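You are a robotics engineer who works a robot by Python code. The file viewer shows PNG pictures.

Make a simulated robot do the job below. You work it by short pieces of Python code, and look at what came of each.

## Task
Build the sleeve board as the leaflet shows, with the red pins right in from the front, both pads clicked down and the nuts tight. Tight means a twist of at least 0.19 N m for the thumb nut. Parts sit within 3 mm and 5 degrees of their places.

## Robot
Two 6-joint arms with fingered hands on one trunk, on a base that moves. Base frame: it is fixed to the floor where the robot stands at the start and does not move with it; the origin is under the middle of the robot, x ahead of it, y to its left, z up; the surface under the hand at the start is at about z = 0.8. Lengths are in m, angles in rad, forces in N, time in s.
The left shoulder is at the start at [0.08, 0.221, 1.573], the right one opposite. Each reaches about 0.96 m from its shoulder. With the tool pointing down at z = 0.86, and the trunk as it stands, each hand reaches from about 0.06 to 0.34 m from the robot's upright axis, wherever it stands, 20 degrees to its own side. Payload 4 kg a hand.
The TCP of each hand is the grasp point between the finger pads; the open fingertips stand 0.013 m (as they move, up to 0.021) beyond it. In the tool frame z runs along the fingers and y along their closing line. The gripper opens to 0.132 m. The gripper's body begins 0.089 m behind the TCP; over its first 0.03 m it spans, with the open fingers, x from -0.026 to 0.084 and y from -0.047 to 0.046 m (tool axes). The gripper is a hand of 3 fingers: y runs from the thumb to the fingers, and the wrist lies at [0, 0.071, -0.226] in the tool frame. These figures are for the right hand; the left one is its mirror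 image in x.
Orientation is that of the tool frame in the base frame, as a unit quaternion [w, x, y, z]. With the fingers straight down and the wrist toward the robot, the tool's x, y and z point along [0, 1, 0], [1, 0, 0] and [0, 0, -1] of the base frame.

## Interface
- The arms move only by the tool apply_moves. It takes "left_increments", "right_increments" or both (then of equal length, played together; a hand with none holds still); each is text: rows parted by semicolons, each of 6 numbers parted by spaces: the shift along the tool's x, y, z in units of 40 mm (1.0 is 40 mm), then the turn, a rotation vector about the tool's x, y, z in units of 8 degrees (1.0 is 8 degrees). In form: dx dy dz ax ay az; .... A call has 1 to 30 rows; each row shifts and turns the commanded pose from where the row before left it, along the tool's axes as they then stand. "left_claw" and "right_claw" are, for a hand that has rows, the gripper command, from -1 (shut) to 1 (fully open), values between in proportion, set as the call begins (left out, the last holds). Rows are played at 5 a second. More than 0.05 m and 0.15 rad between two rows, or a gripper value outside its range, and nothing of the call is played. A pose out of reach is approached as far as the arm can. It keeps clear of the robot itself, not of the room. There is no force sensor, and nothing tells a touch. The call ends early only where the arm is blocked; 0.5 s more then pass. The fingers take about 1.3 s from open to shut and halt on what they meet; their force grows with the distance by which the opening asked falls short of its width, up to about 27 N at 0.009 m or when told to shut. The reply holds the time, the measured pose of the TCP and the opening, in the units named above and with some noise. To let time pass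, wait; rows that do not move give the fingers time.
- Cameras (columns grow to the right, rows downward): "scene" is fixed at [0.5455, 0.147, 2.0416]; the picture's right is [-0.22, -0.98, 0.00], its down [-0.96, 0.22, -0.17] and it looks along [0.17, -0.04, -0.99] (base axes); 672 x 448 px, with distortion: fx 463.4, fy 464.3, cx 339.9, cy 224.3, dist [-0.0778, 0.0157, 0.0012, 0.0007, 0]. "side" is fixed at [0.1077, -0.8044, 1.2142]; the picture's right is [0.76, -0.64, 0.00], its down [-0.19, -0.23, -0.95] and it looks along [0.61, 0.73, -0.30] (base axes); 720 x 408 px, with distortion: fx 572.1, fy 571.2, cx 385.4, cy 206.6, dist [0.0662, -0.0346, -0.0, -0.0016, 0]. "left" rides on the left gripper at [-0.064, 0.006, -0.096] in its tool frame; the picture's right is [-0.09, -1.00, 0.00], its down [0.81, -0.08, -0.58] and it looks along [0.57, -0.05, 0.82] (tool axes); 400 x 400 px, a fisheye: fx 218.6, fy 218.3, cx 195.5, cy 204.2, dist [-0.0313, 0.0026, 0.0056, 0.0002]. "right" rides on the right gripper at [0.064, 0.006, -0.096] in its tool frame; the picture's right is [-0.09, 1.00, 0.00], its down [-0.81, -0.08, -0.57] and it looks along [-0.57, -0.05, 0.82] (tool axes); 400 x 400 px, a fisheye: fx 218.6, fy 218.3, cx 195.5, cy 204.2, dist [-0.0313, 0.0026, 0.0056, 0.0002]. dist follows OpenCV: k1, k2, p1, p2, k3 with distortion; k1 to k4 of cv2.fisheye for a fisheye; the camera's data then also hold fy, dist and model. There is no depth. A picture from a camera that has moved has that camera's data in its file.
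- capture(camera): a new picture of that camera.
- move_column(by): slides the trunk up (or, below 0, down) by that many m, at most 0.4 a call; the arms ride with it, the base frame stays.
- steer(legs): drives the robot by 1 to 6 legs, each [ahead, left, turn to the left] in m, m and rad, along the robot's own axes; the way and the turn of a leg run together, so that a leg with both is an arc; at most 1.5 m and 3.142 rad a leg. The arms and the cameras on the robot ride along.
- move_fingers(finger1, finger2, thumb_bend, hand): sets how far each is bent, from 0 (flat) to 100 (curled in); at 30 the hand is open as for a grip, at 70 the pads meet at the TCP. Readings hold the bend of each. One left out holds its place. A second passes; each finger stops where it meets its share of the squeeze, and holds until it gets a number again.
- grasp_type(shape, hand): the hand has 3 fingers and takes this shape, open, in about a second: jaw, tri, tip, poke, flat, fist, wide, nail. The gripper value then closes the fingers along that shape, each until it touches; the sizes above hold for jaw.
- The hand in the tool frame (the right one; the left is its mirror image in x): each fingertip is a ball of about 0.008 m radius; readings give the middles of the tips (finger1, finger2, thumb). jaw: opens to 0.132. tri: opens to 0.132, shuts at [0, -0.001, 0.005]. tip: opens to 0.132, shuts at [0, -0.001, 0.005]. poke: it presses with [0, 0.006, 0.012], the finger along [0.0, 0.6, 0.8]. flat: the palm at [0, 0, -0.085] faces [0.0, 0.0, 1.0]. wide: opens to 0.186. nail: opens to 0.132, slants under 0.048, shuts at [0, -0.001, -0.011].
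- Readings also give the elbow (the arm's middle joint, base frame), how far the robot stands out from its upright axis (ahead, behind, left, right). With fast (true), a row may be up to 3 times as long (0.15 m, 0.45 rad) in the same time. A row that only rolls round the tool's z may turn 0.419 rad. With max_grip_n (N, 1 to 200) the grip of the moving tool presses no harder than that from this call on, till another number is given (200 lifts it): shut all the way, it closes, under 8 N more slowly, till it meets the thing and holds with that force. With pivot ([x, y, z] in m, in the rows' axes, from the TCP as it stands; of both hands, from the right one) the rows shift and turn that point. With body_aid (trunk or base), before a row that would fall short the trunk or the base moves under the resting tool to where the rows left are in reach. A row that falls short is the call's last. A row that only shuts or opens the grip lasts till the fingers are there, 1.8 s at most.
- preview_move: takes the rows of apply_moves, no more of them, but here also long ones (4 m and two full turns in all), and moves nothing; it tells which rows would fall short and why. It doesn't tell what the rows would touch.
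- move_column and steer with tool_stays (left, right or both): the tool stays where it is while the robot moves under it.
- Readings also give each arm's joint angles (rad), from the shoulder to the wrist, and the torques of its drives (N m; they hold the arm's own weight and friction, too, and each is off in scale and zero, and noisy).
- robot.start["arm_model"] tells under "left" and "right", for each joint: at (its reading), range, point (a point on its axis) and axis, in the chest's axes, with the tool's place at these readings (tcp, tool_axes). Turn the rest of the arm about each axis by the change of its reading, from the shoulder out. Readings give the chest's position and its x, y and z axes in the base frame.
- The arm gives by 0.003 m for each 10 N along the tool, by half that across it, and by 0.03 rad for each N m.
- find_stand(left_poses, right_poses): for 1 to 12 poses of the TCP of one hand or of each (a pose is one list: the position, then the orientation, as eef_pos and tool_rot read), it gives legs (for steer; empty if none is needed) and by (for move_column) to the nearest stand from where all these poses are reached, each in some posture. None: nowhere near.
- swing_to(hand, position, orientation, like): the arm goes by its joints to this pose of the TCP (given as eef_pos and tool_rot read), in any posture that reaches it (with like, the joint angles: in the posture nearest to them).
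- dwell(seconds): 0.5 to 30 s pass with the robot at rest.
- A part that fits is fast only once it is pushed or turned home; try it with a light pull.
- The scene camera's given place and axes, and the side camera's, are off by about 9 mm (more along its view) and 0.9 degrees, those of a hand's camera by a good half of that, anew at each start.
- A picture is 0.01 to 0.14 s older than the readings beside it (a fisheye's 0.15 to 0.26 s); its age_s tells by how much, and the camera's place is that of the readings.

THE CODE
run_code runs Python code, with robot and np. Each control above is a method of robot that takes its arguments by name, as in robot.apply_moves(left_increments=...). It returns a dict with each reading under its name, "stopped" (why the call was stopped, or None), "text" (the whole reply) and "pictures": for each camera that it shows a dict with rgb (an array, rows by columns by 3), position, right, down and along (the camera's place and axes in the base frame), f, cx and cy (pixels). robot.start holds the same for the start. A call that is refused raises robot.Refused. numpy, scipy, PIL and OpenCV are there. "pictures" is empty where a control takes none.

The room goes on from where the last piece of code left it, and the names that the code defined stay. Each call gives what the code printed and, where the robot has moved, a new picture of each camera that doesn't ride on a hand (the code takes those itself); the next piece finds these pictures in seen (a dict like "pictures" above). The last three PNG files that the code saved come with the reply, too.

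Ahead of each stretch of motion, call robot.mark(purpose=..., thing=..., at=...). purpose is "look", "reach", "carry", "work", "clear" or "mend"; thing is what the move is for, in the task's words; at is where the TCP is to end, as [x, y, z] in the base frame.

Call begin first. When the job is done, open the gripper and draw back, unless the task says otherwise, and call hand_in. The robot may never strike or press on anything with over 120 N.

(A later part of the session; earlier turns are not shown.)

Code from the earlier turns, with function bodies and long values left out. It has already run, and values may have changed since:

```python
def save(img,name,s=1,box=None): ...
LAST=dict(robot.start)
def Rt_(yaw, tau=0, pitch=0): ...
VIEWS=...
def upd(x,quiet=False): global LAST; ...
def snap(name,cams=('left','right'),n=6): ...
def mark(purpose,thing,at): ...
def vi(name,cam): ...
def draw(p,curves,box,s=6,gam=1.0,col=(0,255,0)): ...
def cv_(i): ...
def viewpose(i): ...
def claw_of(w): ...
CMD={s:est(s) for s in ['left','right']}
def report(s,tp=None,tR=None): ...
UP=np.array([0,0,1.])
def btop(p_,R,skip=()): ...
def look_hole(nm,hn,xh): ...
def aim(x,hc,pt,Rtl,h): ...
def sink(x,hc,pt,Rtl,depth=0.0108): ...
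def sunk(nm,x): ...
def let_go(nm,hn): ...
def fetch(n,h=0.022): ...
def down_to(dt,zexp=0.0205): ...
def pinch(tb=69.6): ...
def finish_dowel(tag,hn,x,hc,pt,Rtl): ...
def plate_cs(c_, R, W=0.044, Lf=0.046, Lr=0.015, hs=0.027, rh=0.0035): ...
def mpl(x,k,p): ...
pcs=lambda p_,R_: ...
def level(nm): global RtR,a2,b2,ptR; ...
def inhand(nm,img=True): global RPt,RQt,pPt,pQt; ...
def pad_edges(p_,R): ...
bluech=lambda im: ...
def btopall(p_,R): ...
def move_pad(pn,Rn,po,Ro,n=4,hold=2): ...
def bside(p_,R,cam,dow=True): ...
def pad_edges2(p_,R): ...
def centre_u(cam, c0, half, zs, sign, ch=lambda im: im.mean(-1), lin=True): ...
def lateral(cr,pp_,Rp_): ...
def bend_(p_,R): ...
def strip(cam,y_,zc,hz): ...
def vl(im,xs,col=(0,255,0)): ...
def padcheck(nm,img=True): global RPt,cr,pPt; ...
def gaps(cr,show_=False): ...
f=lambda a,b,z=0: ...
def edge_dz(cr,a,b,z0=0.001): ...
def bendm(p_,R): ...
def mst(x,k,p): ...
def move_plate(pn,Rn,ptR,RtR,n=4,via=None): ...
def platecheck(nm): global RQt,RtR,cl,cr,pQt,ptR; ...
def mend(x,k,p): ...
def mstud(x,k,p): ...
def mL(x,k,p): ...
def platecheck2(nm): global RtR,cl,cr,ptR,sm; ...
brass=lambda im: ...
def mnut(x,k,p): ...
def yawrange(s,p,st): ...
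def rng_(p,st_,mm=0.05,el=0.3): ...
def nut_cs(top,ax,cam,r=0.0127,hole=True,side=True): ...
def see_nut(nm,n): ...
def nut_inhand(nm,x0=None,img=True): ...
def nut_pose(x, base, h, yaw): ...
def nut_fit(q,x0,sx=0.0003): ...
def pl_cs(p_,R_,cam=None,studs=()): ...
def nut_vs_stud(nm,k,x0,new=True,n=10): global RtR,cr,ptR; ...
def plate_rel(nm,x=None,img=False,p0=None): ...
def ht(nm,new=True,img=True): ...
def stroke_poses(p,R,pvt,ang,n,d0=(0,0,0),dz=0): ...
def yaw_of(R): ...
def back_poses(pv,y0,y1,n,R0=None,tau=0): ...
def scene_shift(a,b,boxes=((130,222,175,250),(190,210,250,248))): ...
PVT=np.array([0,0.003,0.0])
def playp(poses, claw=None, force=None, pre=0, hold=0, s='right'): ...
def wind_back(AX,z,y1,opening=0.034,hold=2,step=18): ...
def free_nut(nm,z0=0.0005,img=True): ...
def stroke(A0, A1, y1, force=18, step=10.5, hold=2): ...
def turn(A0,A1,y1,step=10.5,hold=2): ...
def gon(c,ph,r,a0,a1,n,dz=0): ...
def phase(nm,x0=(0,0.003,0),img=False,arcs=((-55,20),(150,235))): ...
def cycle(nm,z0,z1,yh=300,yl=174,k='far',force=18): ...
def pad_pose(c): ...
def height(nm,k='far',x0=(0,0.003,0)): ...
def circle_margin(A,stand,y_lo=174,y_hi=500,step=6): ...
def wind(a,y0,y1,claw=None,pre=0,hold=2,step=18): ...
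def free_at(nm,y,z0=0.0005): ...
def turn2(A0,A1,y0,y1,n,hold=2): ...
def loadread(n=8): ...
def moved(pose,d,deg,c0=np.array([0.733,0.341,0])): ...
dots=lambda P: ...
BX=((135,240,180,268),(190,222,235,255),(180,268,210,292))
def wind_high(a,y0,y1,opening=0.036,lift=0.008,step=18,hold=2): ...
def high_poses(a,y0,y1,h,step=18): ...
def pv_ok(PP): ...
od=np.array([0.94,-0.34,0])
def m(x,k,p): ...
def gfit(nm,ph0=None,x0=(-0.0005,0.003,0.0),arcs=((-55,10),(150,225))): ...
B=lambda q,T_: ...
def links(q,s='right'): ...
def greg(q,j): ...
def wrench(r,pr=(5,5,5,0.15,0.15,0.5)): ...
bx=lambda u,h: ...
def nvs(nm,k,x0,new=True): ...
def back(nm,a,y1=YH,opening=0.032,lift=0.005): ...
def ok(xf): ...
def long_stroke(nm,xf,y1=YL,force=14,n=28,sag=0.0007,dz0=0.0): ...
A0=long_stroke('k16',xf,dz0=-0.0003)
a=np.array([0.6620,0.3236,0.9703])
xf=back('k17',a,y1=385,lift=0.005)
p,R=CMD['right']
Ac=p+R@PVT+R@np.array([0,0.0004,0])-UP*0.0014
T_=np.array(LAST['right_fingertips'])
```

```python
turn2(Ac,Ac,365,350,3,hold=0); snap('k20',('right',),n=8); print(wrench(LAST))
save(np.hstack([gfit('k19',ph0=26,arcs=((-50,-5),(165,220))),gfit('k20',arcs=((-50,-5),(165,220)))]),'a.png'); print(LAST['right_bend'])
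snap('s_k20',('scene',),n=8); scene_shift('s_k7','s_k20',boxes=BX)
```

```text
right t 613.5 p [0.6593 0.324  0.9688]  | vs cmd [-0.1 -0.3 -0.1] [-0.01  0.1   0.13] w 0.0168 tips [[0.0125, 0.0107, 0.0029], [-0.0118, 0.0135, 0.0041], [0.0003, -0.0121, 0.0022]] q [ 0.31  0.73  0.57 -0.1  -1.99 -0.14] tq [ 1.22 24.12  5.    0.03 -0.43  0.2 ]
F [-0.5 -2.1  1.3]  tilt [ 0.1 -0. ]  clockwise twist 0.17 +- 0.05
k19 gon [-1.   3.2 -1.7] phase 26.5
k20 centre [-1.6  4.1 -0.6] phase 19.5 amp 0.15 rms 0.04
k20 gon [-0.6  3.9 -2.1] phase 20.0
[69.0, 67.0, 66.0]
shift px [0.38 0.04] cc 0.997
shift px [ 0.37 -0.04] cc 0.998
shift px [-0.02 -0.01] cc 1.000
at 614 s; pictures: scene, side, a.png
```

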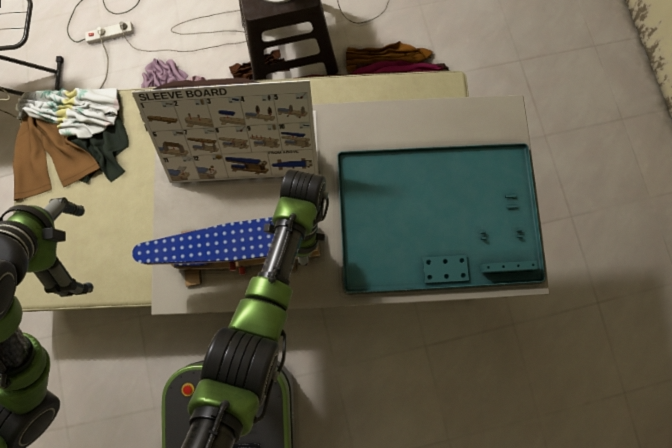

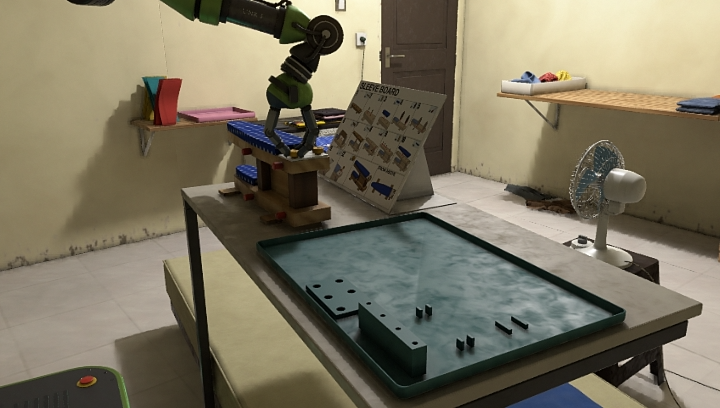

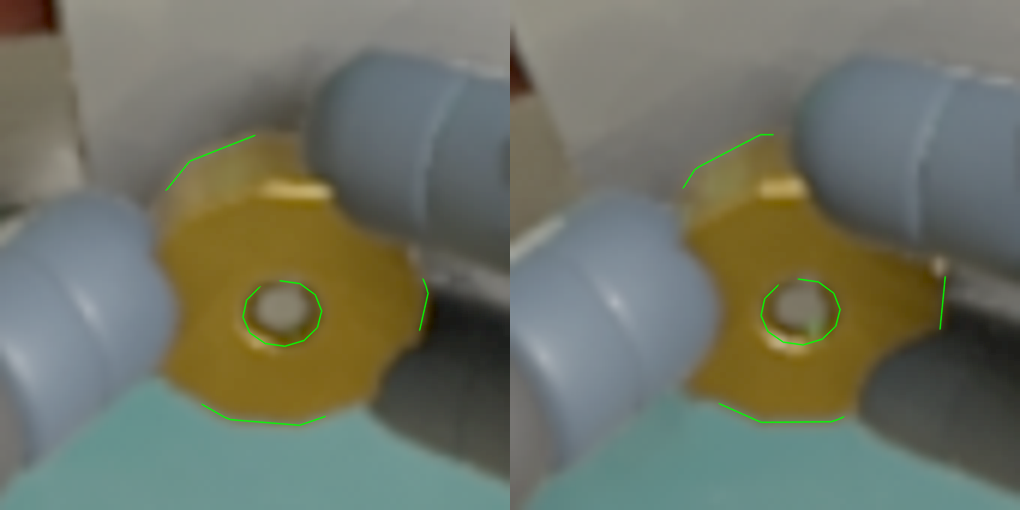

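```python
turn2(Ac,Ac,350,332,4,hold=0); snap('k21',('right',),n=8); print(wrench(LAST))
save(np.hstack([gfit('k20',ph0=20,arcs=((-50,-5),(165,220))),gfit('k21',arcs=((-50,-5),(165,220)))]),'a.png'); print(LAST['right_bend'])
snap('s_k21',('scene',),n=8); scene_shift('s_k7','s_k21',boxes=BX)
```

```text
right t 615.2 p [0.6601 0.3261 0.9685]  | vs cmd [ 0.3  0.9 -0.4] [0.06 0.22 0.21] w 0.0167 tips [[0.0125, 0.0107, 0.0029], [-0.0118, 0.0135, 0.0041], [0.0003, -0.0121, 0.0022]] q [ 0.34  0.74  0.56  0.1  -1.99  0.15] tq [ 0.16 24.24  5.28  0.31 -0.29  0.07]
F [ 0.3 -0.9  0.9]  tilt [-0.06  0.04]  clockwise twist 0.03 +- 0.05
k20 gon [-0.6  3.9 -2.1] phase 20.0
k21 centre [-1.5  4.  -0.7] phase 13.3 amp 0.13 rms 0.03
k21 gon [-0.7  3.8 -2. ] phase 13.5
[69.0, 67.0, 66.0]
shift px [ 0.35 -0.02] cc 0.997
shift px [ 0.36 -0.06] cc 0.998
shift px [-0.01 -0.02] cc 1.000
at 615 s; pictures: scene, side, a.png
```

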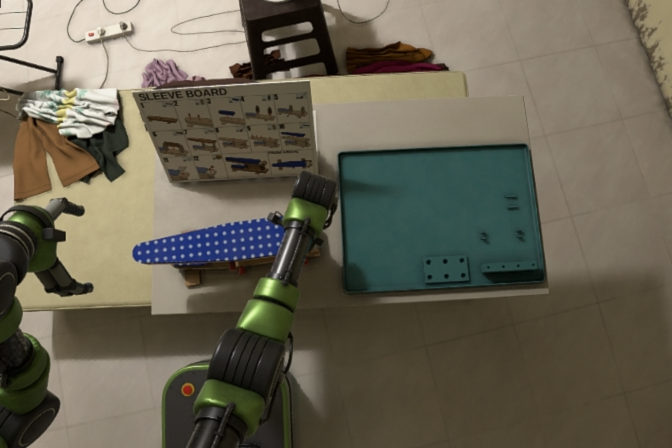

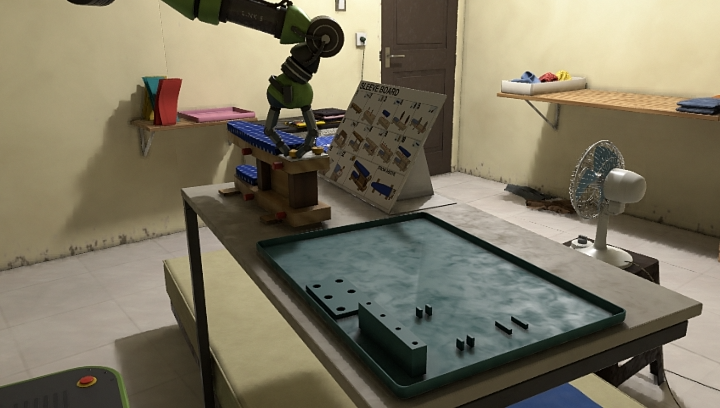

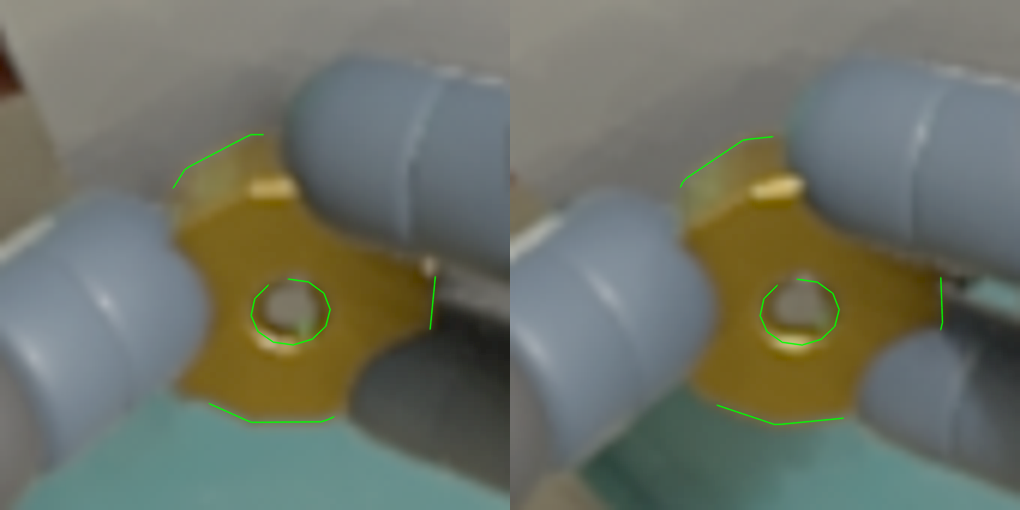

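```python
mark('work','thumb nut',Ac-Rt_(311)@PVT)
turn2(Ac,Ac,332,311,3,hold=0); snap('k22',('right',),n=8); print(wrench(LAST))
save(np.hstack([gfit('k21',ph0=13.5,arcs=((-50,-5),(165,220))),gfit('k22',arcs=((-50,-5),(165,220)))]),'a.png'); print(LAST['right_bend'])
snap('s_k22',('scene',),n=8); scene_shift('s_k7','s_k22',boxes=BX)
```

```text
right t 616.3 p [0.6598 0.3264 0.9695]  | vs cmd [-0.6  0.3  0.6] [-0.07  0.16  0.73] w 0.0161 tips [[0.0113, 0.0102, 0.0027], [-0.0112, 0.0148, 0.0045], [-0.0004, -0.0131, 0.0027]] q [ 0.38  0.68  0.67  0.31 -1.98  0.49] tq [ 1.   22.74  5.92  0.56 -0.3   0.28]
F [-0.7 -1.3  1.4]  tilt [ 0.07 -0.06]  clockwise twist 0.37 +- 0.06
k21 gon [-0.7  3.8 -2. ] phase 13.6
k22 centre [-1.5  4.1 -0.8] phase 9.3 amp 0.12 rms 0.07
k22 gon [-1.   3.8 -1.7] phase 9.0
[70.0, 66.0, 66.0]
shift px [ 0.34 -0.65] cc 0.989
shift px [ 0.3  -0.15] cc 0.995
shift px [ 0.01 -0.04] cc 0.999
at 616 s; pictures: scene, side, a.png
```

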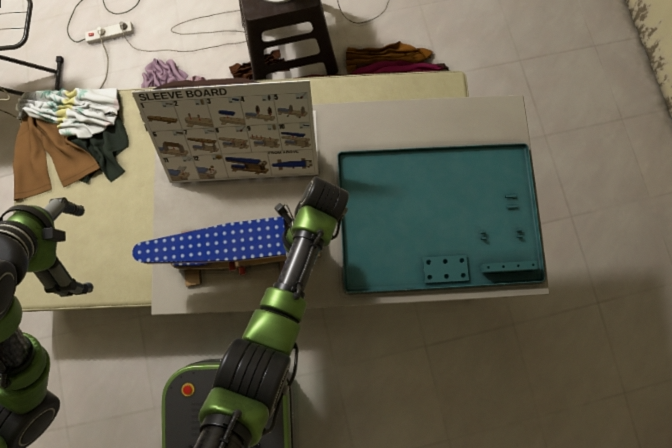

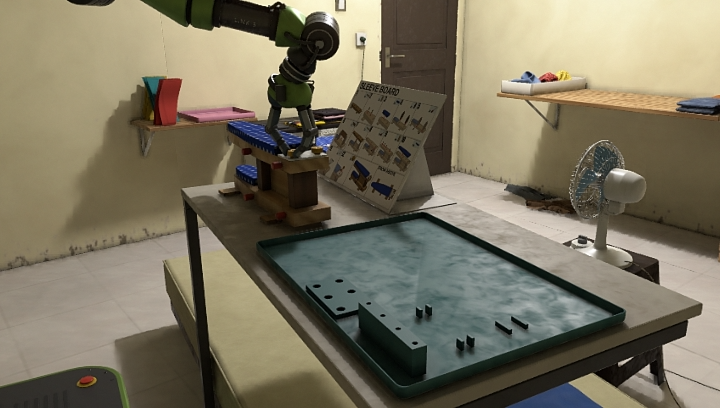

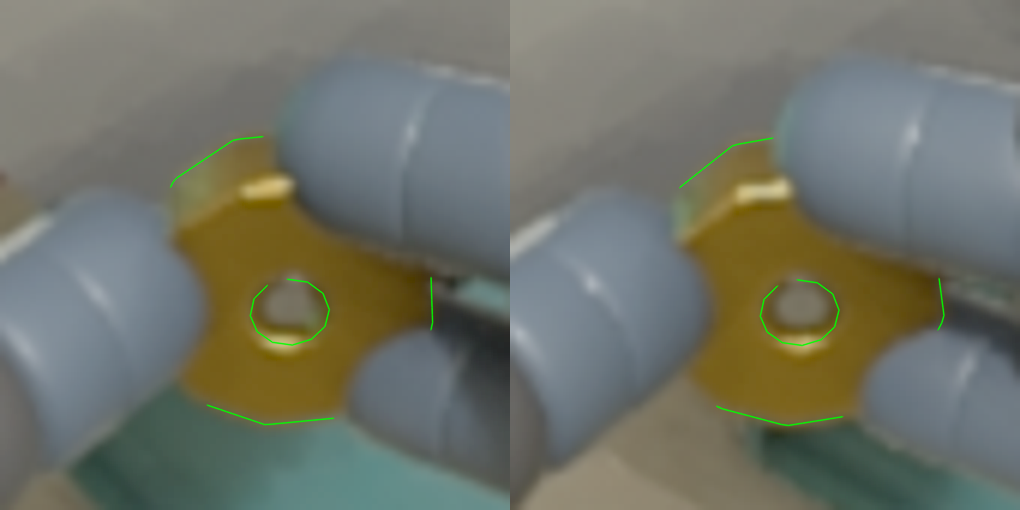

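```python
x=upd(robot.dwell(seconds=0.5)); report('right'); print(wrench(LAST)); snap('k23',('right','side'),n=8)
save(gfit('k23',ph0=9,arcs=((-50,-5),(165,220))),'a.png')
cS=cv_(vi('k23','side')); pt,Rtl=viewpose(vi('k23','right'))
save(draw(cS,[],(270,125,335,170),22,0.55),'b.png')
```

```text
right t 616.9 p [0.6598 0.3263 0.9695]  | vs cmd [-0.6  0.3  0.6] [0.03 0.11 0.73] w 0.0161 tips [[0.0113, 0.0102, 0.0027], [-0.0112, 0.0148, 0.0045], [-0.0004, -0.0131, 0.0027]] q [ 0.38  0.68  0.68  0.31 -1.98  0.49] tq [ 0.79 22.92  5.45  0.35 -0.38  0.27]
F [-0.9 -1.3  1. ]  tilt [-0.03  0.03]  clockwise twist 0.21 +- 0.06
k23 gon [-1.3  3.9 -1.4] phase 8.3
at 617 s; pictures: scene, side, a.png, b.png
```

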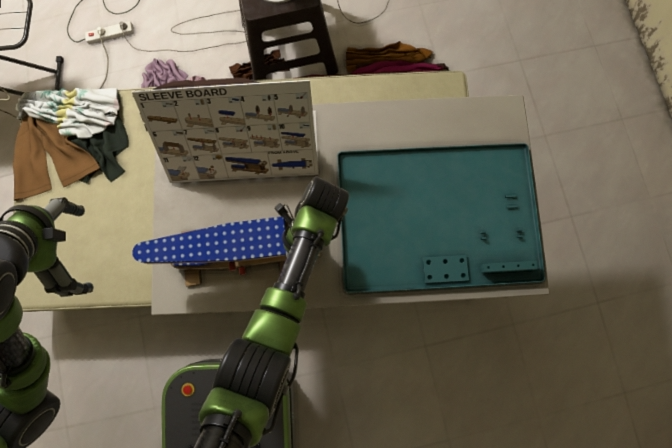

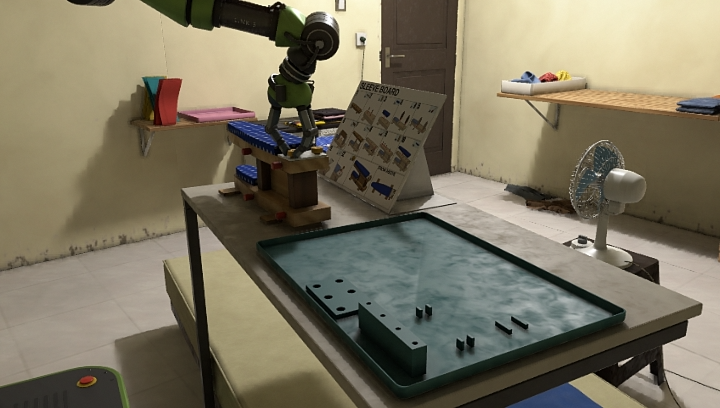

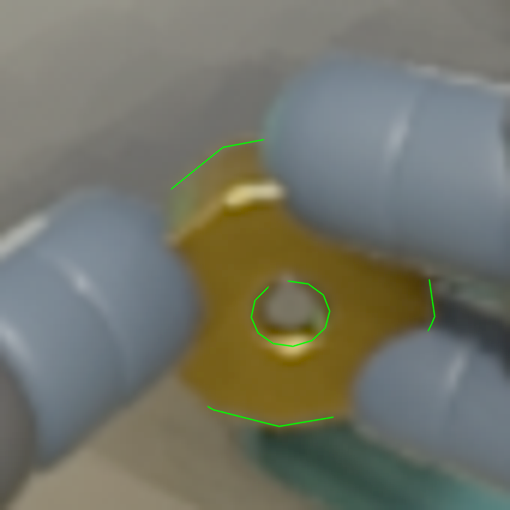

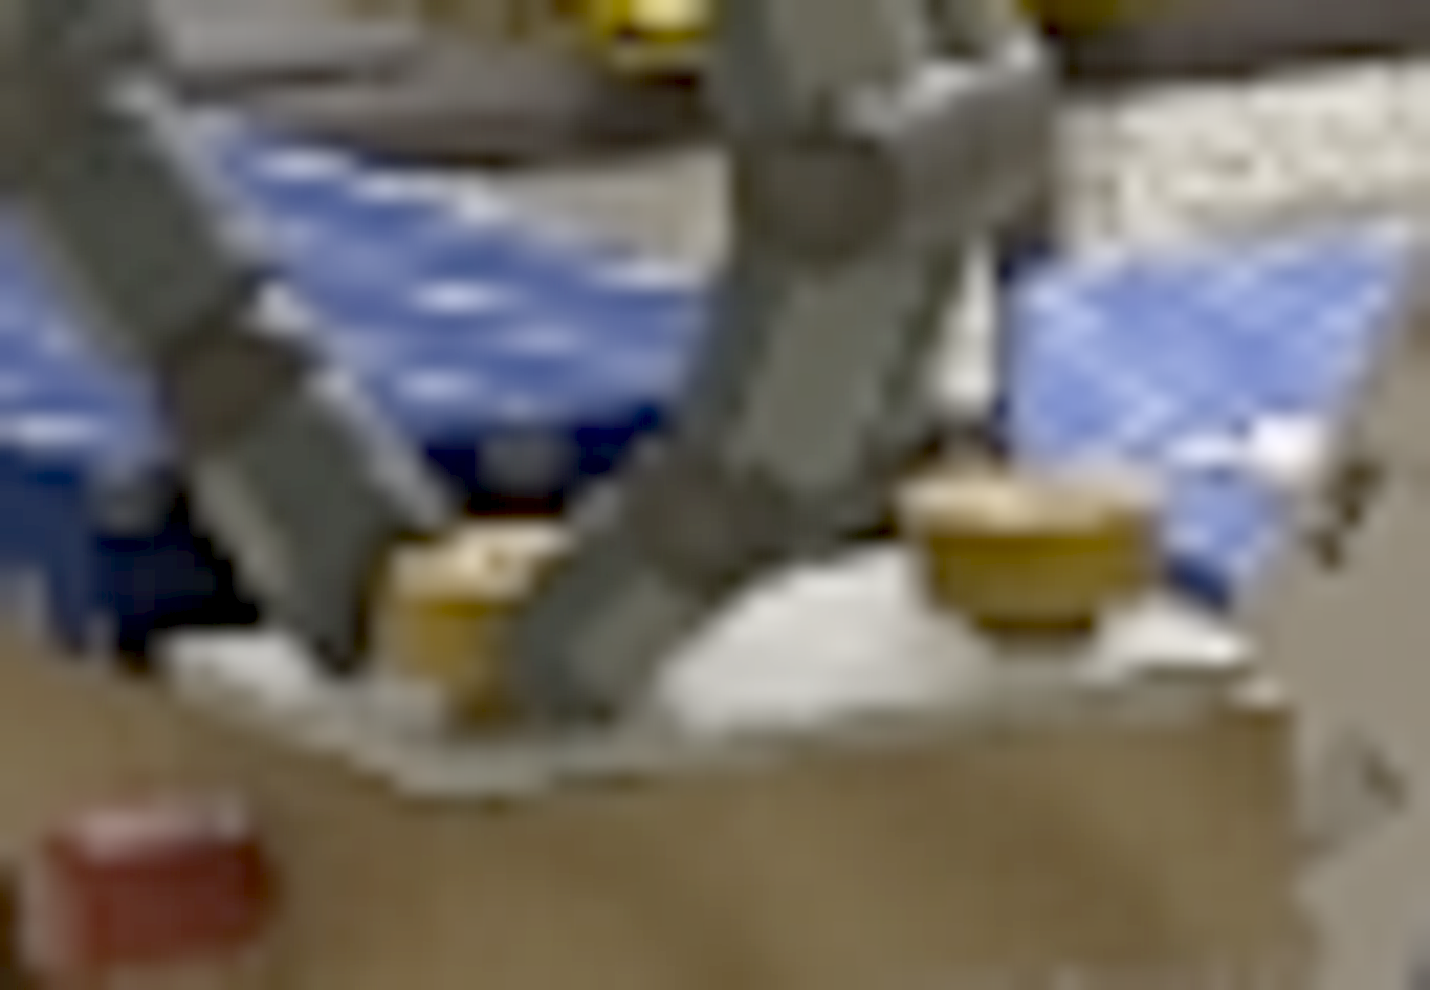

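```python
p,R=CMD['right']; mark('clear','thumb nut',p+UP*0.05)
a=p+R@PVT
playp([(a+UP*z,Rt_(y)) for z,y in((0.004,311),(0.014,309),(0.028,302),(0.040,294),(0.048,286))],claw=claw_of(0.031),pre=1,hold=2)
snap('f1',('scene','side','left','right'),n=12)
scene_shift('s_k7','f1',boxes=BX); scene_shift('m0','f1',boxes=BX)
save(np.hstack([draw(cv_(vi('f1','right')),[],(0,0,400,400),3,0.7),draw(cv_(vi('f1','right')),[],(130,30,280,230),6,0.7)]),'a.png')
save(draw(cv_(vi('f1','side')),[],(215,100,355,240),10,0.6),'b.png')
save(draw(cv_(vi('f1','scene')),[],(115,190,345,300),7,0.7),'c.png')
```

```text
right hand would fall short: row 4 (row 4: joint 5 at its end (1 is at the shoulder); short by 0.013 m and 0.105 rad; another posture of the arm reaches the last pose; with body_aid the robot looks for a place from which the rows are in reach)
right fingertips at the last pose, as now bent (base frame): [[0.721, 0.198, 1.014], [0.698, 0.19, 1.013], [0.707, 0.22, 1.015]]
Traceback (most recent call last):
  File "code350", line 3, in <module>
    playp([(a+UP*z,Rt_(y)) for z,y in((0.004,311),(0.014,309),(0.028,302),(0.040,294),(0.048,286))],claw=claw_of(0.031),pre=1,hold=2)
    ~~~~~^^^^^^^^^^^^^^^^^^^^^^^^^^^^^^^^^^^^^^^^^^^^^^^^^^^^^^^^^^^^^^^^^^^^^^^^^^^^^^^^^^^^^^^^^^^^^^^^^^^^^^^^^^^^^^^^^^^^^^^^^^^^
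  File "code278", line 8, in playp
    if 'every row is in reach' not in x['text']: print(x['text']); raise Exception('not in reach')
                                                                   ^^^^^^^^^^^^^^^^^^^^^^^^^^^^^^^
Exception: not in reach
at 617 s; pictures: scene, side
```

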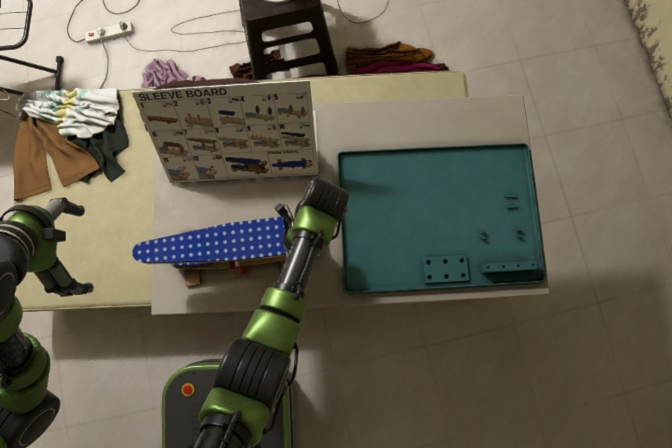

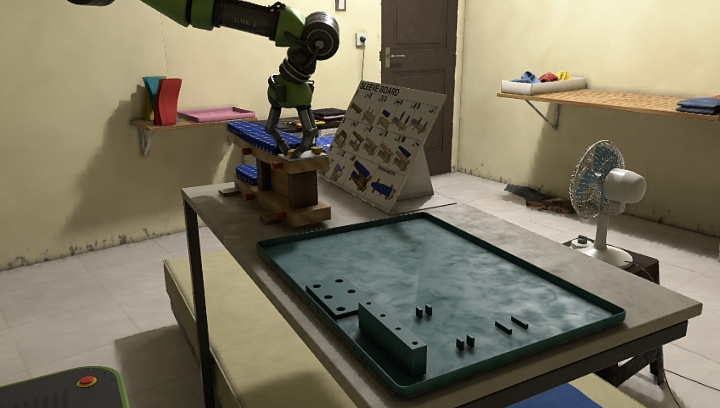

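```python
PPo=[(a+UP*z+od*o_,Rt_(y)) for z,y,o_ in((0.004,309,0),(0.012,302,0),(0.024,294,0.002),(0.037,286,0.005),(0.048,278,0.008))]
print(pv_ok(PPo))
playp(PPo,claw=claw_of(0.031),pre=1,hold=2)
snap('f1',('scene','side','left','right'),n=12)
scene_shift('s_k7','f1',boxes=BX); scene_shift('m0','f1',boxes=BX)
save(np.hstack([draw(cv_(vi('f1','right')),[],(0,0,400,400),3,0.7),draw(cv_(vi('f1','right')),[],(150,20,250,220),6,0.7)]),'a.png')
save(draw(cv_(vi('f1','side')),[],(215,100,355,240),10,0.6),'b.png')
save(draw(cv_(vi('f1','scene')),[],(115,190,345,300),7,0.7),'c.png')
```

```text
every row is in reach
right t 620.3 p [0.6688 0.3241 1.0176]  | vs cmd [-0.7  0.   0.7] [0.14 0.36 0.19] w 0.0299 tips [[0.0118, 0.0239, 0.005], [-0.0117, 0.0229, 0.0063], [0.0003, -0.0239, 0.0034]] q [ 0.43  0.56  1.02  0.62 -1.94  1.12] tq [-0.11 22.02  5.63  0.79 -0.05 -0.14]
shift px [ 0.35 -0.19] cc 0.995
shift px [ 0.34 -0.06] cc 0.998
shift px [-0.02 -0.02] cc 1.000
shift px [ 0.04 -1.57] cc 0.981
shift px [ 0.16 -0.59] cc 0.990
shift px [-0.02 -0.12] cc 0.997
at 620 s; pictures: scene, side, a.png, b.png, c.png
```

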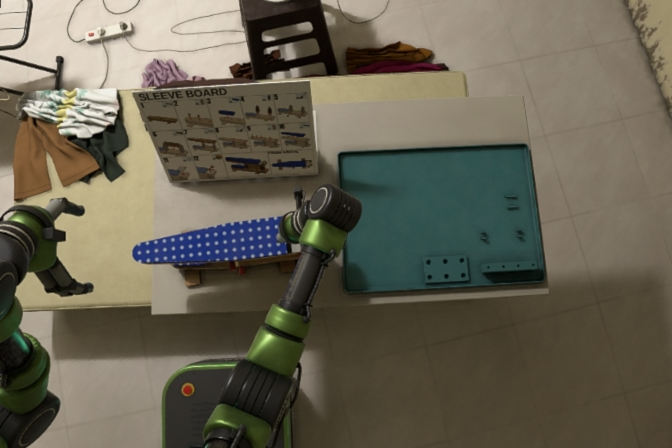

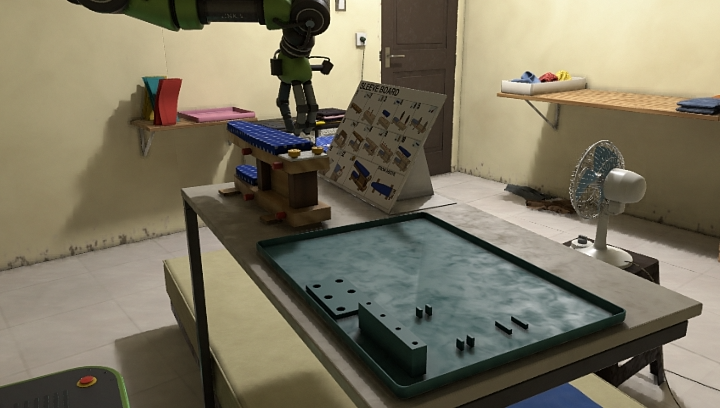

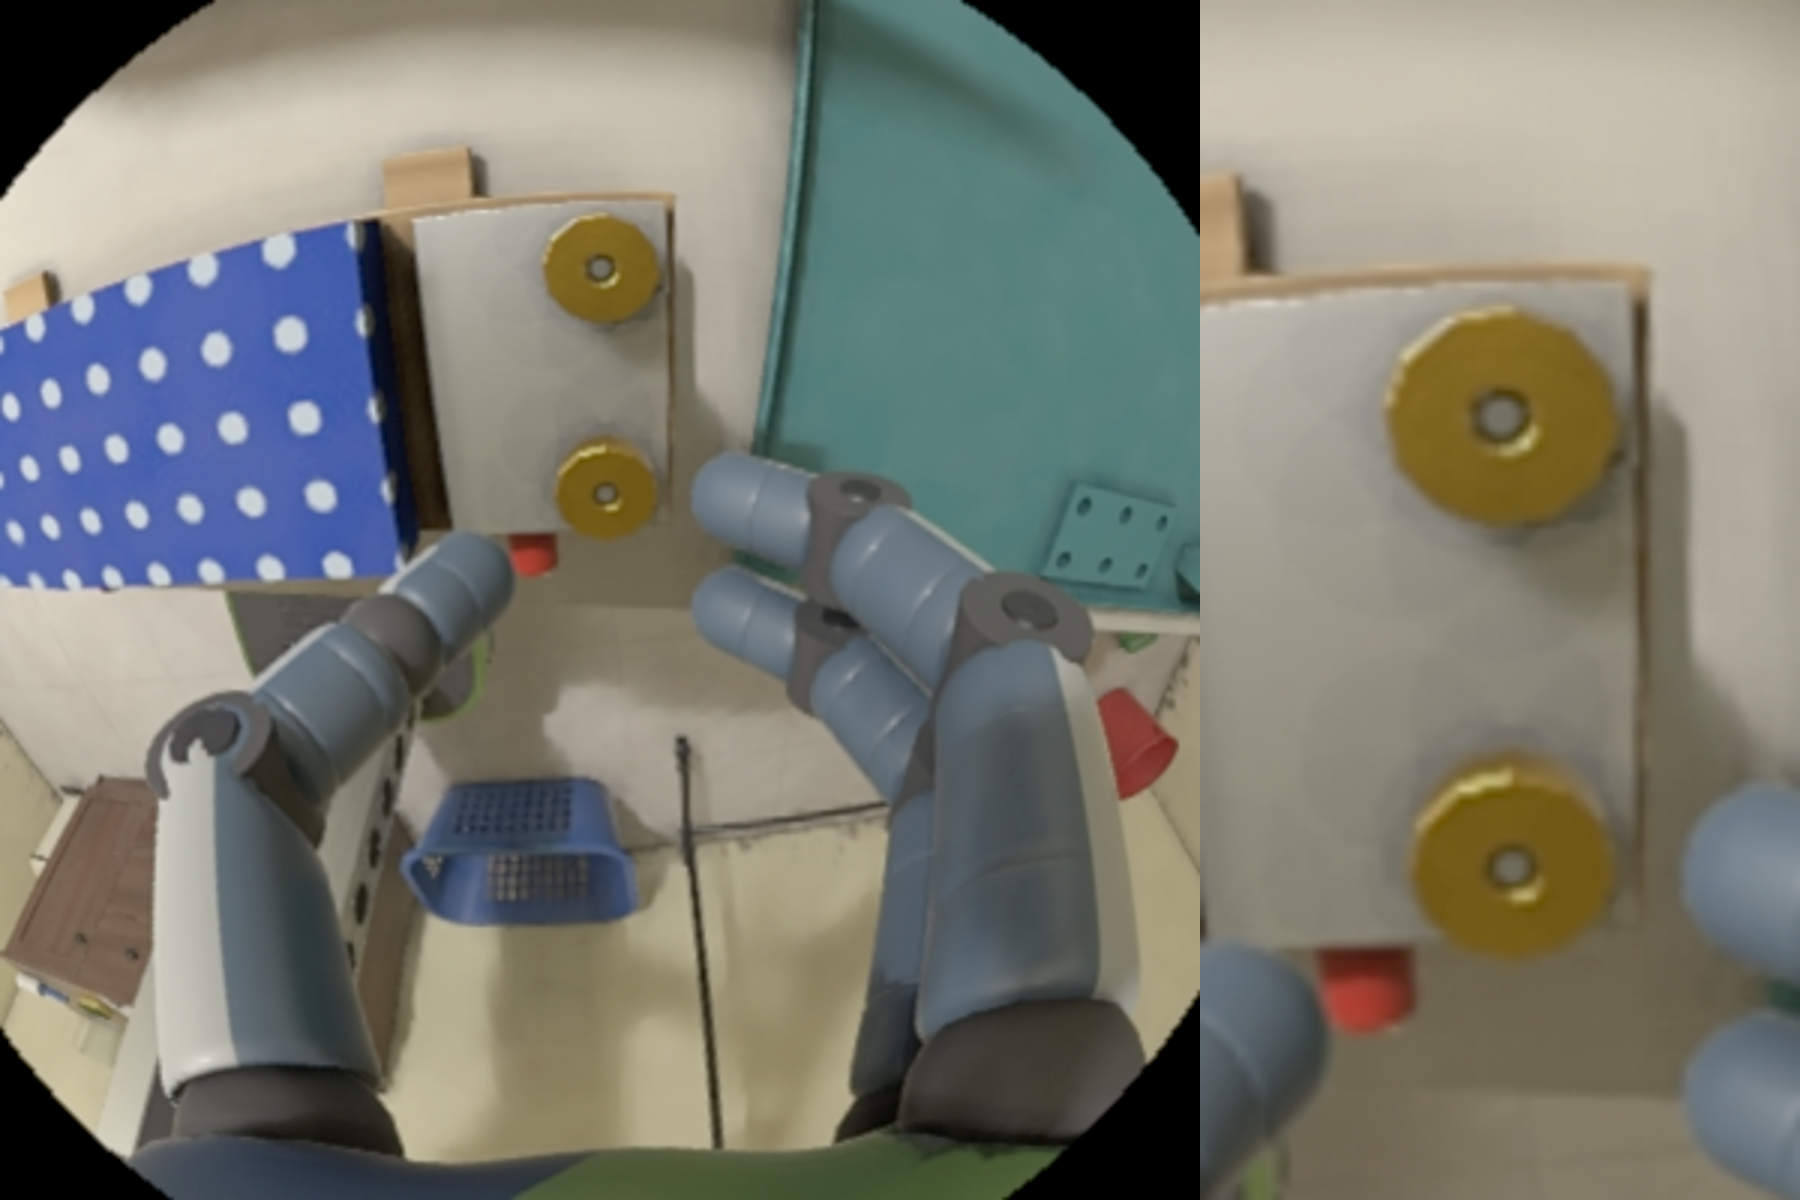

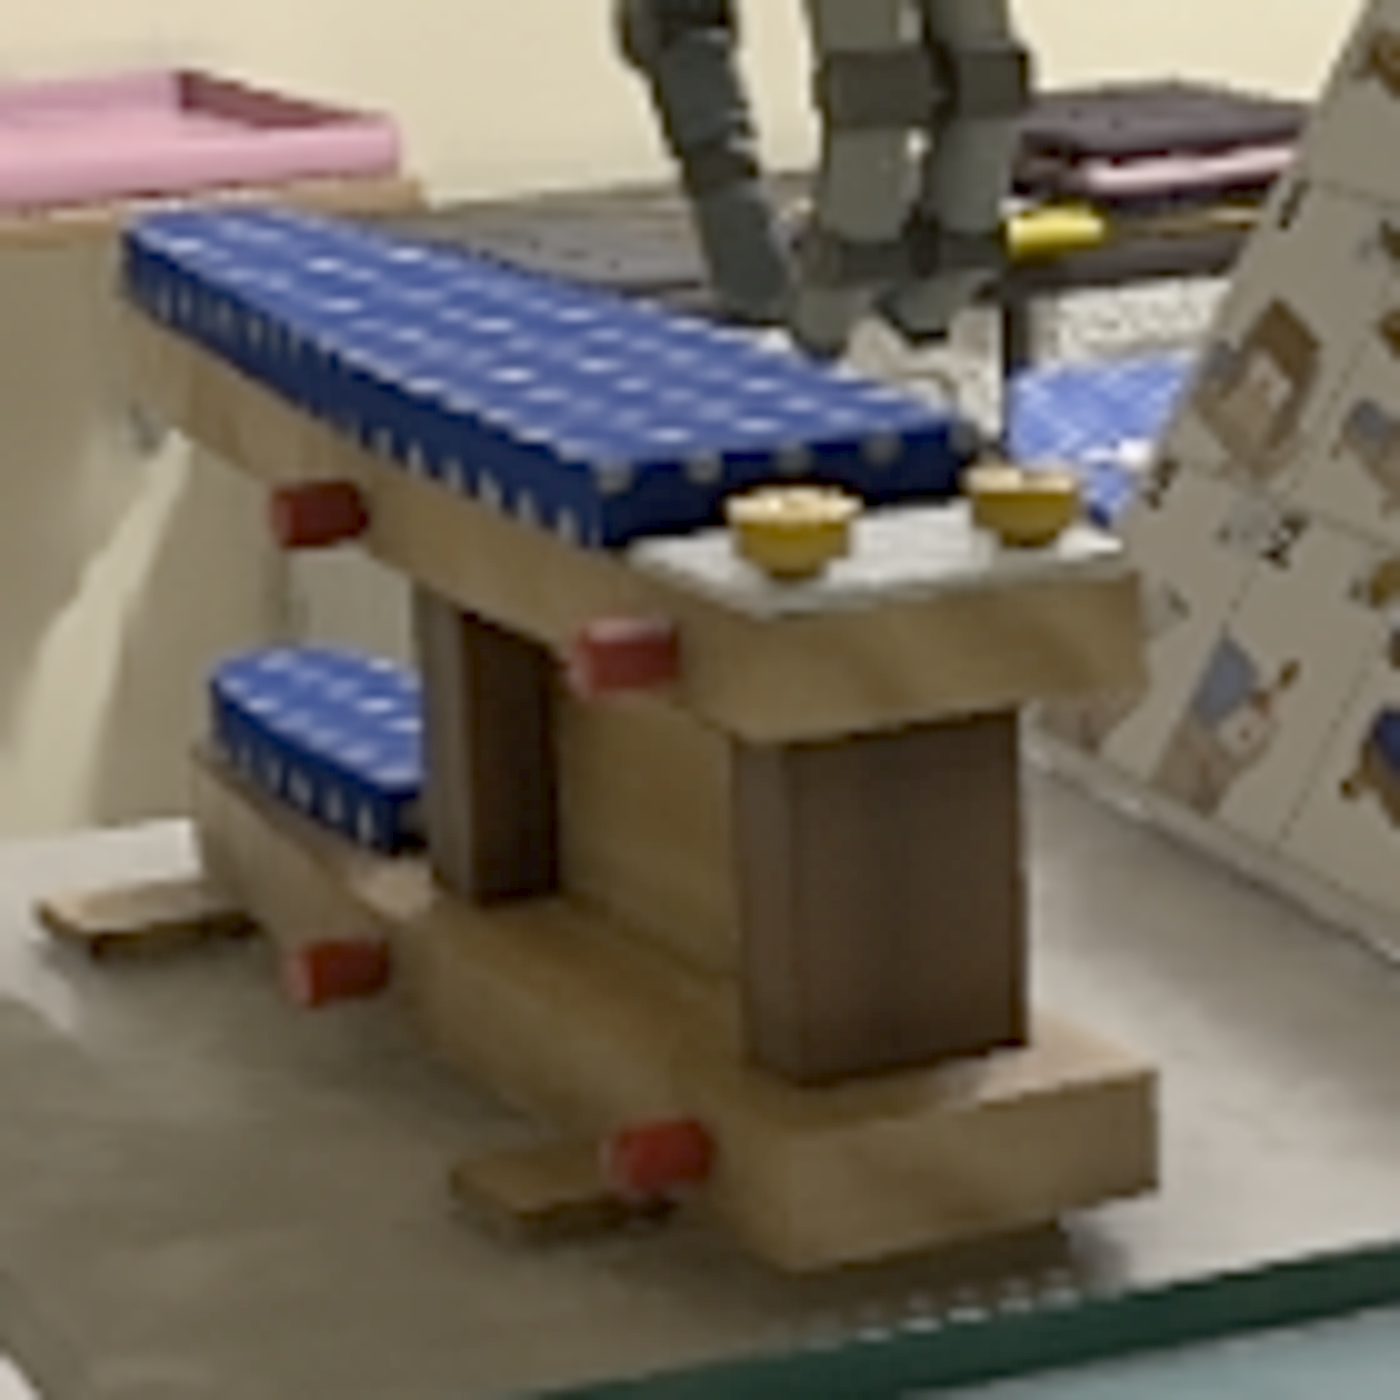

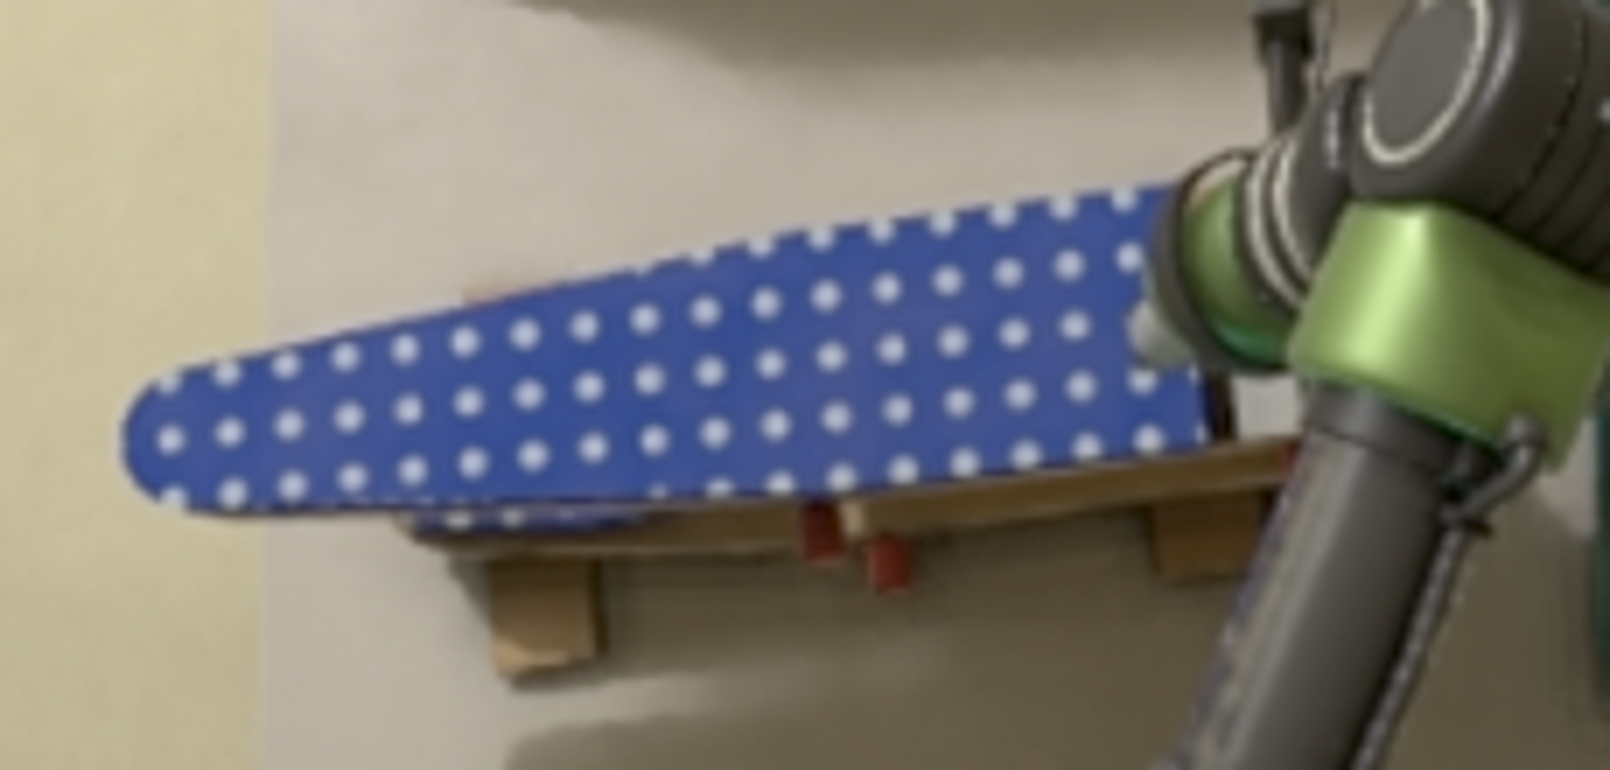

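```python
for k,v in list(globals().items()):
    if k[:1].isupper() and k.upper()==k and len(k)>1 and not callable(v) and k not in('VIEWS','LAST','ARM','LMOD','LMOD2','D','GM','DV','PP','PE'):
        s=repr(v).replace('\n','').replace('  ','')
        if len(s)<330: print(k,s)
print([ (i,v['name'],v['cam']) for i,v in enumerate(VIEWS) if v['cam'] in('side',)][-14:])
```

```text
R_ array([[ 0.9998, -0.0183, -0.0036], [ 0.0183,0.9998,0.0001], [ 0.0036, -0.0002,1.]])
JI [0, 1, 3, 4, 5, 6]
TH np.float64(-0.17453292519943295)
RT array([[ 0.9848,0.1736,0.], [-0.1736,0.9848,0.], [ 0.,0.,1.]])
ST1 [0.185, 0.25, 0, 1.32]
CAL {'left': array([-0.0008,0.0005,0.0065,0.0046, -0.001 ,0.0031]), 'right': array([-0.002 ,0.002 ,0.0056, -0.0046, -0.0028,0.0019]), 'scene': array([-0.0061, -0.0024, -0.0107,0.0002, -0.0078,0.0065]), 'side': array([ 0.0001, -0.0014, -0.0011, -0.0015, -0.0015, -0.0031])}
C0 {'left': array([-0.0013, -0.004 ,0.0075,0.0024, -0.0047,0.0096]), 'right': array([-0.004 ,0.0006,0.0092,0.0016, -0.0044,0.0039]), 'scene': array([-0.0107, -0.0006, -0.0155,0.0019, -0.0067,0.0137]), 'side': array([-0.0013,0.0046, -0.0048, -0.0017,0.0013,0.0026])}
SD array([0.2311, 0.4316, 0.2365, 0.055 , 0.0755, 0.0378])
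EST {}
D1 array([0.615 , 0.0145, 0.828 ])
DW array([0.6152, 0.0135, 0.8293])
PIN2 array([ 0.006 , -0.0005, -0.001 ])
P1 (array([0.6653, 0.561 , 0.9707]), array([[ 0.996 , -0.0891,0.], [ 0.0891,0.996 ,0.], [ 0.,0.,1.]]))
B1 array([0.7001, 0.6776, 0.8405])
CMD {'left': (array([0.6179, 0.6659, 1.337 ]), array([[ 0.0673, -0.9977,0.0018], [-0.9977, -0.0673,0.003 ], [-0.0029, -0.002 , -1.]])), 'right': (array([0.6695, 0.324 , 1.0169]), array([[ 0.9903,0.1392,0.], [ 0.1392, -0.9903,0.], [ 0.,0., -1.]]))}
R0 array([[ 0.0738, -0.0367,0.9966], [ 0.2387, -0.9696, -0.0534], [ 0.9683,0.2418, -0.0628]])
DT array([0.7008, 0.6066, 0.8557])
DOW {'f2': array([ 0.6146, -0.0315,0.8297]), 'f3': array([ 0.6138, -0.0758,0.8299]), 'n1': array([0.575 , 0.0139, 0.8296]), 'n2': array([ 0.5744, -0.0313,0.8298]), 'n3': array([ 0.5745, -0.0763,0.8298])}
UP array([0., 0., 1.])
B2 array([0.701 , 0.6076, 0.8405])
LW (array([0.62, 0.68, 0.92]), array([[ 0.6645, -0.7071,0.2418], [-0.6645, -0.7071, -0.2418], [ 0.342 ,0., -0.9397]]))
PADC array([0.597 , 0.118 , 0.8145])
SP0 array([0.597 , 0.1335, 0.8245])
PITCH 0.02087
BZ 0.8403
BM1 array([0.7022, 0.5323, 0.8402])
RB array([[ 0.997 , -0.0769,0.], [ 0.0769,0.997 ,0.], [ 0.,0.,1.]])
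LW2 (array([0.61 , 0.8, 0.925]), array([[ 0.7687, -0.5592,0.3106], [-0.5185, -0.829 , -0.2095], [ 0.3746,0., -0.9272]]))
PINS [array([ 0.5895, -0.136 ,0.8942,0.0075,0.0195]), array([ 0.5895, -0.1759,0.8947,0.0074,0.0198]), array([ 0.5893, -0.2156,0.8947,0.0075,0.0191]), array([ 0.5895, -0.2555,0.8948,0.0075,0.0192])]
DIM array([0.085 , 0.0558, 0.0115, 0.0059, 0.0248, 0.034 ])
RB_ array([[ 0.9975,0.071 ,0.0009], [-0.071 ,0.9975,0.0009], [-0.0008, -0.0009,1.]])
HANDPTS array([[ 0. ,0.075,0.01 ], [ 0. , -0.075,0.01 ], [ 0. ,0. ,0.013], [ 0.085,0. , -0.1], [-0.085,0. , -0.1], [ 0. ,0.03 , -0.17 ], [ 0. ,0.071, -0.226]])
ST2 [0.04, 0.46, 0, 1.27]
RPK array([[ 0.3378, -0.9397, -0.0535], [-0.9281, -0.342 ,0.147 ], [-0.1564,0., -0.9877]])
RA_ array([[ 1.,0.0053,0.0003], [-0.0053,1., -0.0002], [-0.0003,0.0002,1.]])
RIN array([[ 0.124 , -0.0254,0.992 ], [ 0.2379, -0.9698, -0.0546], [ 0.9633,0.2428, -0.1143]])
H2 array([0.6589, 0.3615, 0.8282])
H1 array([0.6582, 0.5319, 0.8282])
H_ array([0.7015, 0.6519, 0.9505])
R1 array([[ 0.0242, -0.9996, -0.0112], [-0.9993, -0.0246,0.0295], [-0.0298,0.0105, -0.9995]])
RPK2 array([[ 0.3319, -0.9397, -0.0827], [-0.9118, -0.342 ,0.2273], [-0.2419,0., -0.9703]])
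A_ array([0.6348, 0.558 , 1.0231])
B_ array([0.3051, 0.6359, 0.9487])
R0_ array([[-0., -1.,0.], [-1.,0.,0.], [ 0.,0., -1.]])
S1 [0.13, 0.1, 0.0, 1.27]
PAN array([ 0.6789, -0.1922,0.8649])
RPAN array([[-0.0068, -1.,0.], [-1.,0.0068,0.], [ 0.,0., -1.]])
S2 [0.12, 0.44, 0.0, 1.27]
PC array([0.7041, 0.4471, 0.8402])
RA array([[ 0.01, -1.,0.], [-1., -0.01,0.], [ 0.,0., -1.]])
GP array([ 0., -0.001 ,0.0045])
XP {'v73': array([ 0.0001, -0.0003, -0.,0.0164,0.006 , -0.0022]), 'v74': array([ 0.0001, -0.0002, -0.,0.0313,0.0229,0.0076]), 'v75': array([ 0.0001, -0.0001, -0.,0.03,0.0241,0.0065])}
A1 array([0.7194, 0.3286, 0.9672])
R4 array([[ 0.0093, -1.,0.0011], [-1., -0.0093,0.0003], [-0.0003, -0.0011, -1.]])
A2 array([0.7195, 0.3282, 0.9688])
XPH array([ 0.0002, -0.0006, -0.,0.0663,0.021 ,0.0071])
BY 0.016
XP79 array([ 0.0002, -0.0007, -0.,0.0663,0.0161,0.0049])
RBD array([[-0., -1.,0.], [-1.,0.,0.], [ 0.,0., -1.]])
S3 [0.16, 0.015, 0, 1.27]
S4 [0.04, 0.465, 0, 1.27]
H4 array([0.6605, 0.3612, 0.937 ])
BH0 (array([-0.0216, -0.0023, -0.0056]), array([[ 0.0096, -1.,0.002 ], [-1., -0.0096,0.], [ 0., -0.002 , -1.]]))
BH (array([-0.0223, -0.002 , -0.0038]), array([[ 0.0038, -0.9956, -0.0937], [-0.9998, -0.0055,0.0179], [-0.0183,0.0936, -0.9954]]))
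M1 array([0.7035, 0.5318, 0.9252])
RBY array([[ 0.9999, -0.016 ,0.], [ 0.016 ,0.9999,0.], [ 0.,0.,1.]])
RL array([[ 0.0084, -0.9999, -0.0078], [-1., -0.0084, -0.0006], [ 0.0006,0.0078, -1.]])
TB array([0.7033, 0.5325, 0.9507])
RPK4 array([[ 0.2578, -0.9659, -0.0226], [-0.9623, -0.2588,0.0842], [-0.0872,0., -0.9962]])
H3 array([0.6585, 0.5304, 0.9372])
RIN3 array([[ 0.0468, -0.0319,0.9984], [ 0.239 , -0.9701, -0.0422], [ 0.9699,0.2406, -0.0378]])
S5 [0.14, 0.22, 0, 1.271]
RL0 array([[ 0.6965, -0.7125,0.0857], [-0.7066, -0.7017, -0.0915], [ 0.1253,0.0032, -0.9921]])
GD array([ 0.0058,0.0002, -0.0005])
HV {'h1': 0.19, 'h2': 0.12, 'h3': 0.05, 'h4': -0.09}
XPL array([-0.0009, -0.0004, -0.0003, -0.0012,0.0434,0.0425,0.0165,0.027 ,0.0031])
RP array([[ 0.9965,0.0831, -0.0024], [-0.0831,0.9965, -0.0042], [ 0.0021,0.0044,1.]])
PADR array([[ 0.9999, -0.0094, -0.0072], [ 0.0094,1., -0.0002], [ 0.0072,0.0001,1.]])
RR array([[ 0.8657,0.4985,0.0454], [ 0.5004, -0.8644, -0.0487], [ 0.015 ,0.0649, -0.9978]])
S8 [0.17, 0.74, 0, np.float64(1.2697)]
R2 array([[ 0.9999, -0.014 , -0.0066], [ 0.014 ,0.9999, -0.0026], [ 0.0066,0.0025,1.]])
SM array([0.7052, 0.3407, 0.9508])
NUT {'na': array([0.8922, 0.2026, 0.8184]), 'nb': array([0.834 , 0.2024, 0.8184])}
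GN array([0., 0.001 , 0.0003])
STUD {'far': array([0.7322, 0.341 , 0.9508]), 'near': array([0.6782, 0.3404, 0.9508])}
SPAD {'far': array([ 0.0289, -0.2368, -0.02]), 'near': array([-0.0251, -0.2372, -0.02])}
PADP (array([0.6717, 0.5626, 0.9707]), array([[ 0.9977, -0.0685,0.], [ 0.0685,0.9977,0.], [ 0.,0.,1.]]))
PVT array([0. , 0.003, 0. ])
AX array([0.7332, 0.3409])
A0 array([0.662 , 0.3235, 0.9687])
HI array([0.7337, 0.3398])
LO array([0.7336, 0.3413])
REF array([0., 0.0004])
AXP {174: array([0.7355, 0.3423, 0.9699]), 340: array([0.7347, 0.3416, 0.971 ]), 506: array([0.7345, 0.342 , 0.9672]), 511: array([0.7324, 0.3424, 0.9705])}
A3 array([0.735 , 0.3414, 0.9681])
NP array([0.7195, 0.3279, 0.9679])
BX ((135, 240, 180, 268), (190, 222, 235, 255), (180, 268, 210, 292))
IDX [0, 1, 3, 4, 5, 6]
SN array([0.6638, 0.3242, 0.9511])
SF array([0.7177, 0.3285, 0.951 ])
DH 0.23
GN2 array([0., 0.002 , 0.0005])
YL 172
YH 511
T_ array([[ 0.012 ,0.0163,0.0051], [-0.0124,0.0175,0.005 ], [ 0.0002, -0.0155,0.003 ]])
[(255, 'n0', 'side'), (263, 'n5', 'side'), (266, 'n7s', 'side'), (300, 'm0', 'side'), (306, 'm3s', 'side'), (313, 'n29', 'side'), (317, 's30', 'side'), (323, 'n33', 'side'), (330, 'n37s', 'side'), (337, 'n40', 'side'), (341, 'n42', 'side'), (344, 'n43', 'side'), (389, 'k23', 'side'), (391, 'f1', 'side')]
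at 620 s; pictures: none, as the robot has not moved
```

```python
o=snap('f2',('scene','side','right','left'),6)
from PIL import Image
for c in o:
    print(c, type(o[c]), o[c].keys() if isinstance(o[c],dict) else None)
def up(c,box,s):
    im=Image.fromarray(np.clip(o[c]['rgb'],0,255).astype(np.uint8)).crop(box)
    return im.resize((im.width*s,im.height*s),Image.LANCZOS)
up('scene',(0,0,672,448),2).save('a1.png')
up('side',(0,0,720,408),2).save('a2.png')
up('right',(0,0,400,400),3).save('a3.png')
```

```text
scene <class 'dict'> dict_keys(['position', 'right', 'down', 'along', 'f', 'cx', 'cy', 'fy', 'dist', 'model', 'age_s', 'rgb'])
side <class 'dict'> dict_keys(['position', 'right', 'down', 'along', 'f', 'cx', 'cy', 'fy', 'dist', 'model', 'age_s', 'rgb'])
right <class 'dict'> dict_keys(['position', 'right', 'down', 'along', 'f', 'cx', 'cy', 'fy', 'dist', 'model', 'age_s', 'rgb'])
left <class 'dict'> dict_keys(['position', 'right', 'down', 'along', 'f', 'cx', 'cy', 'fy', 'dist', 'model', 'age_s', 'rgb'])
at 620 s; pictures: a1.png, a2.png, a3.png
```

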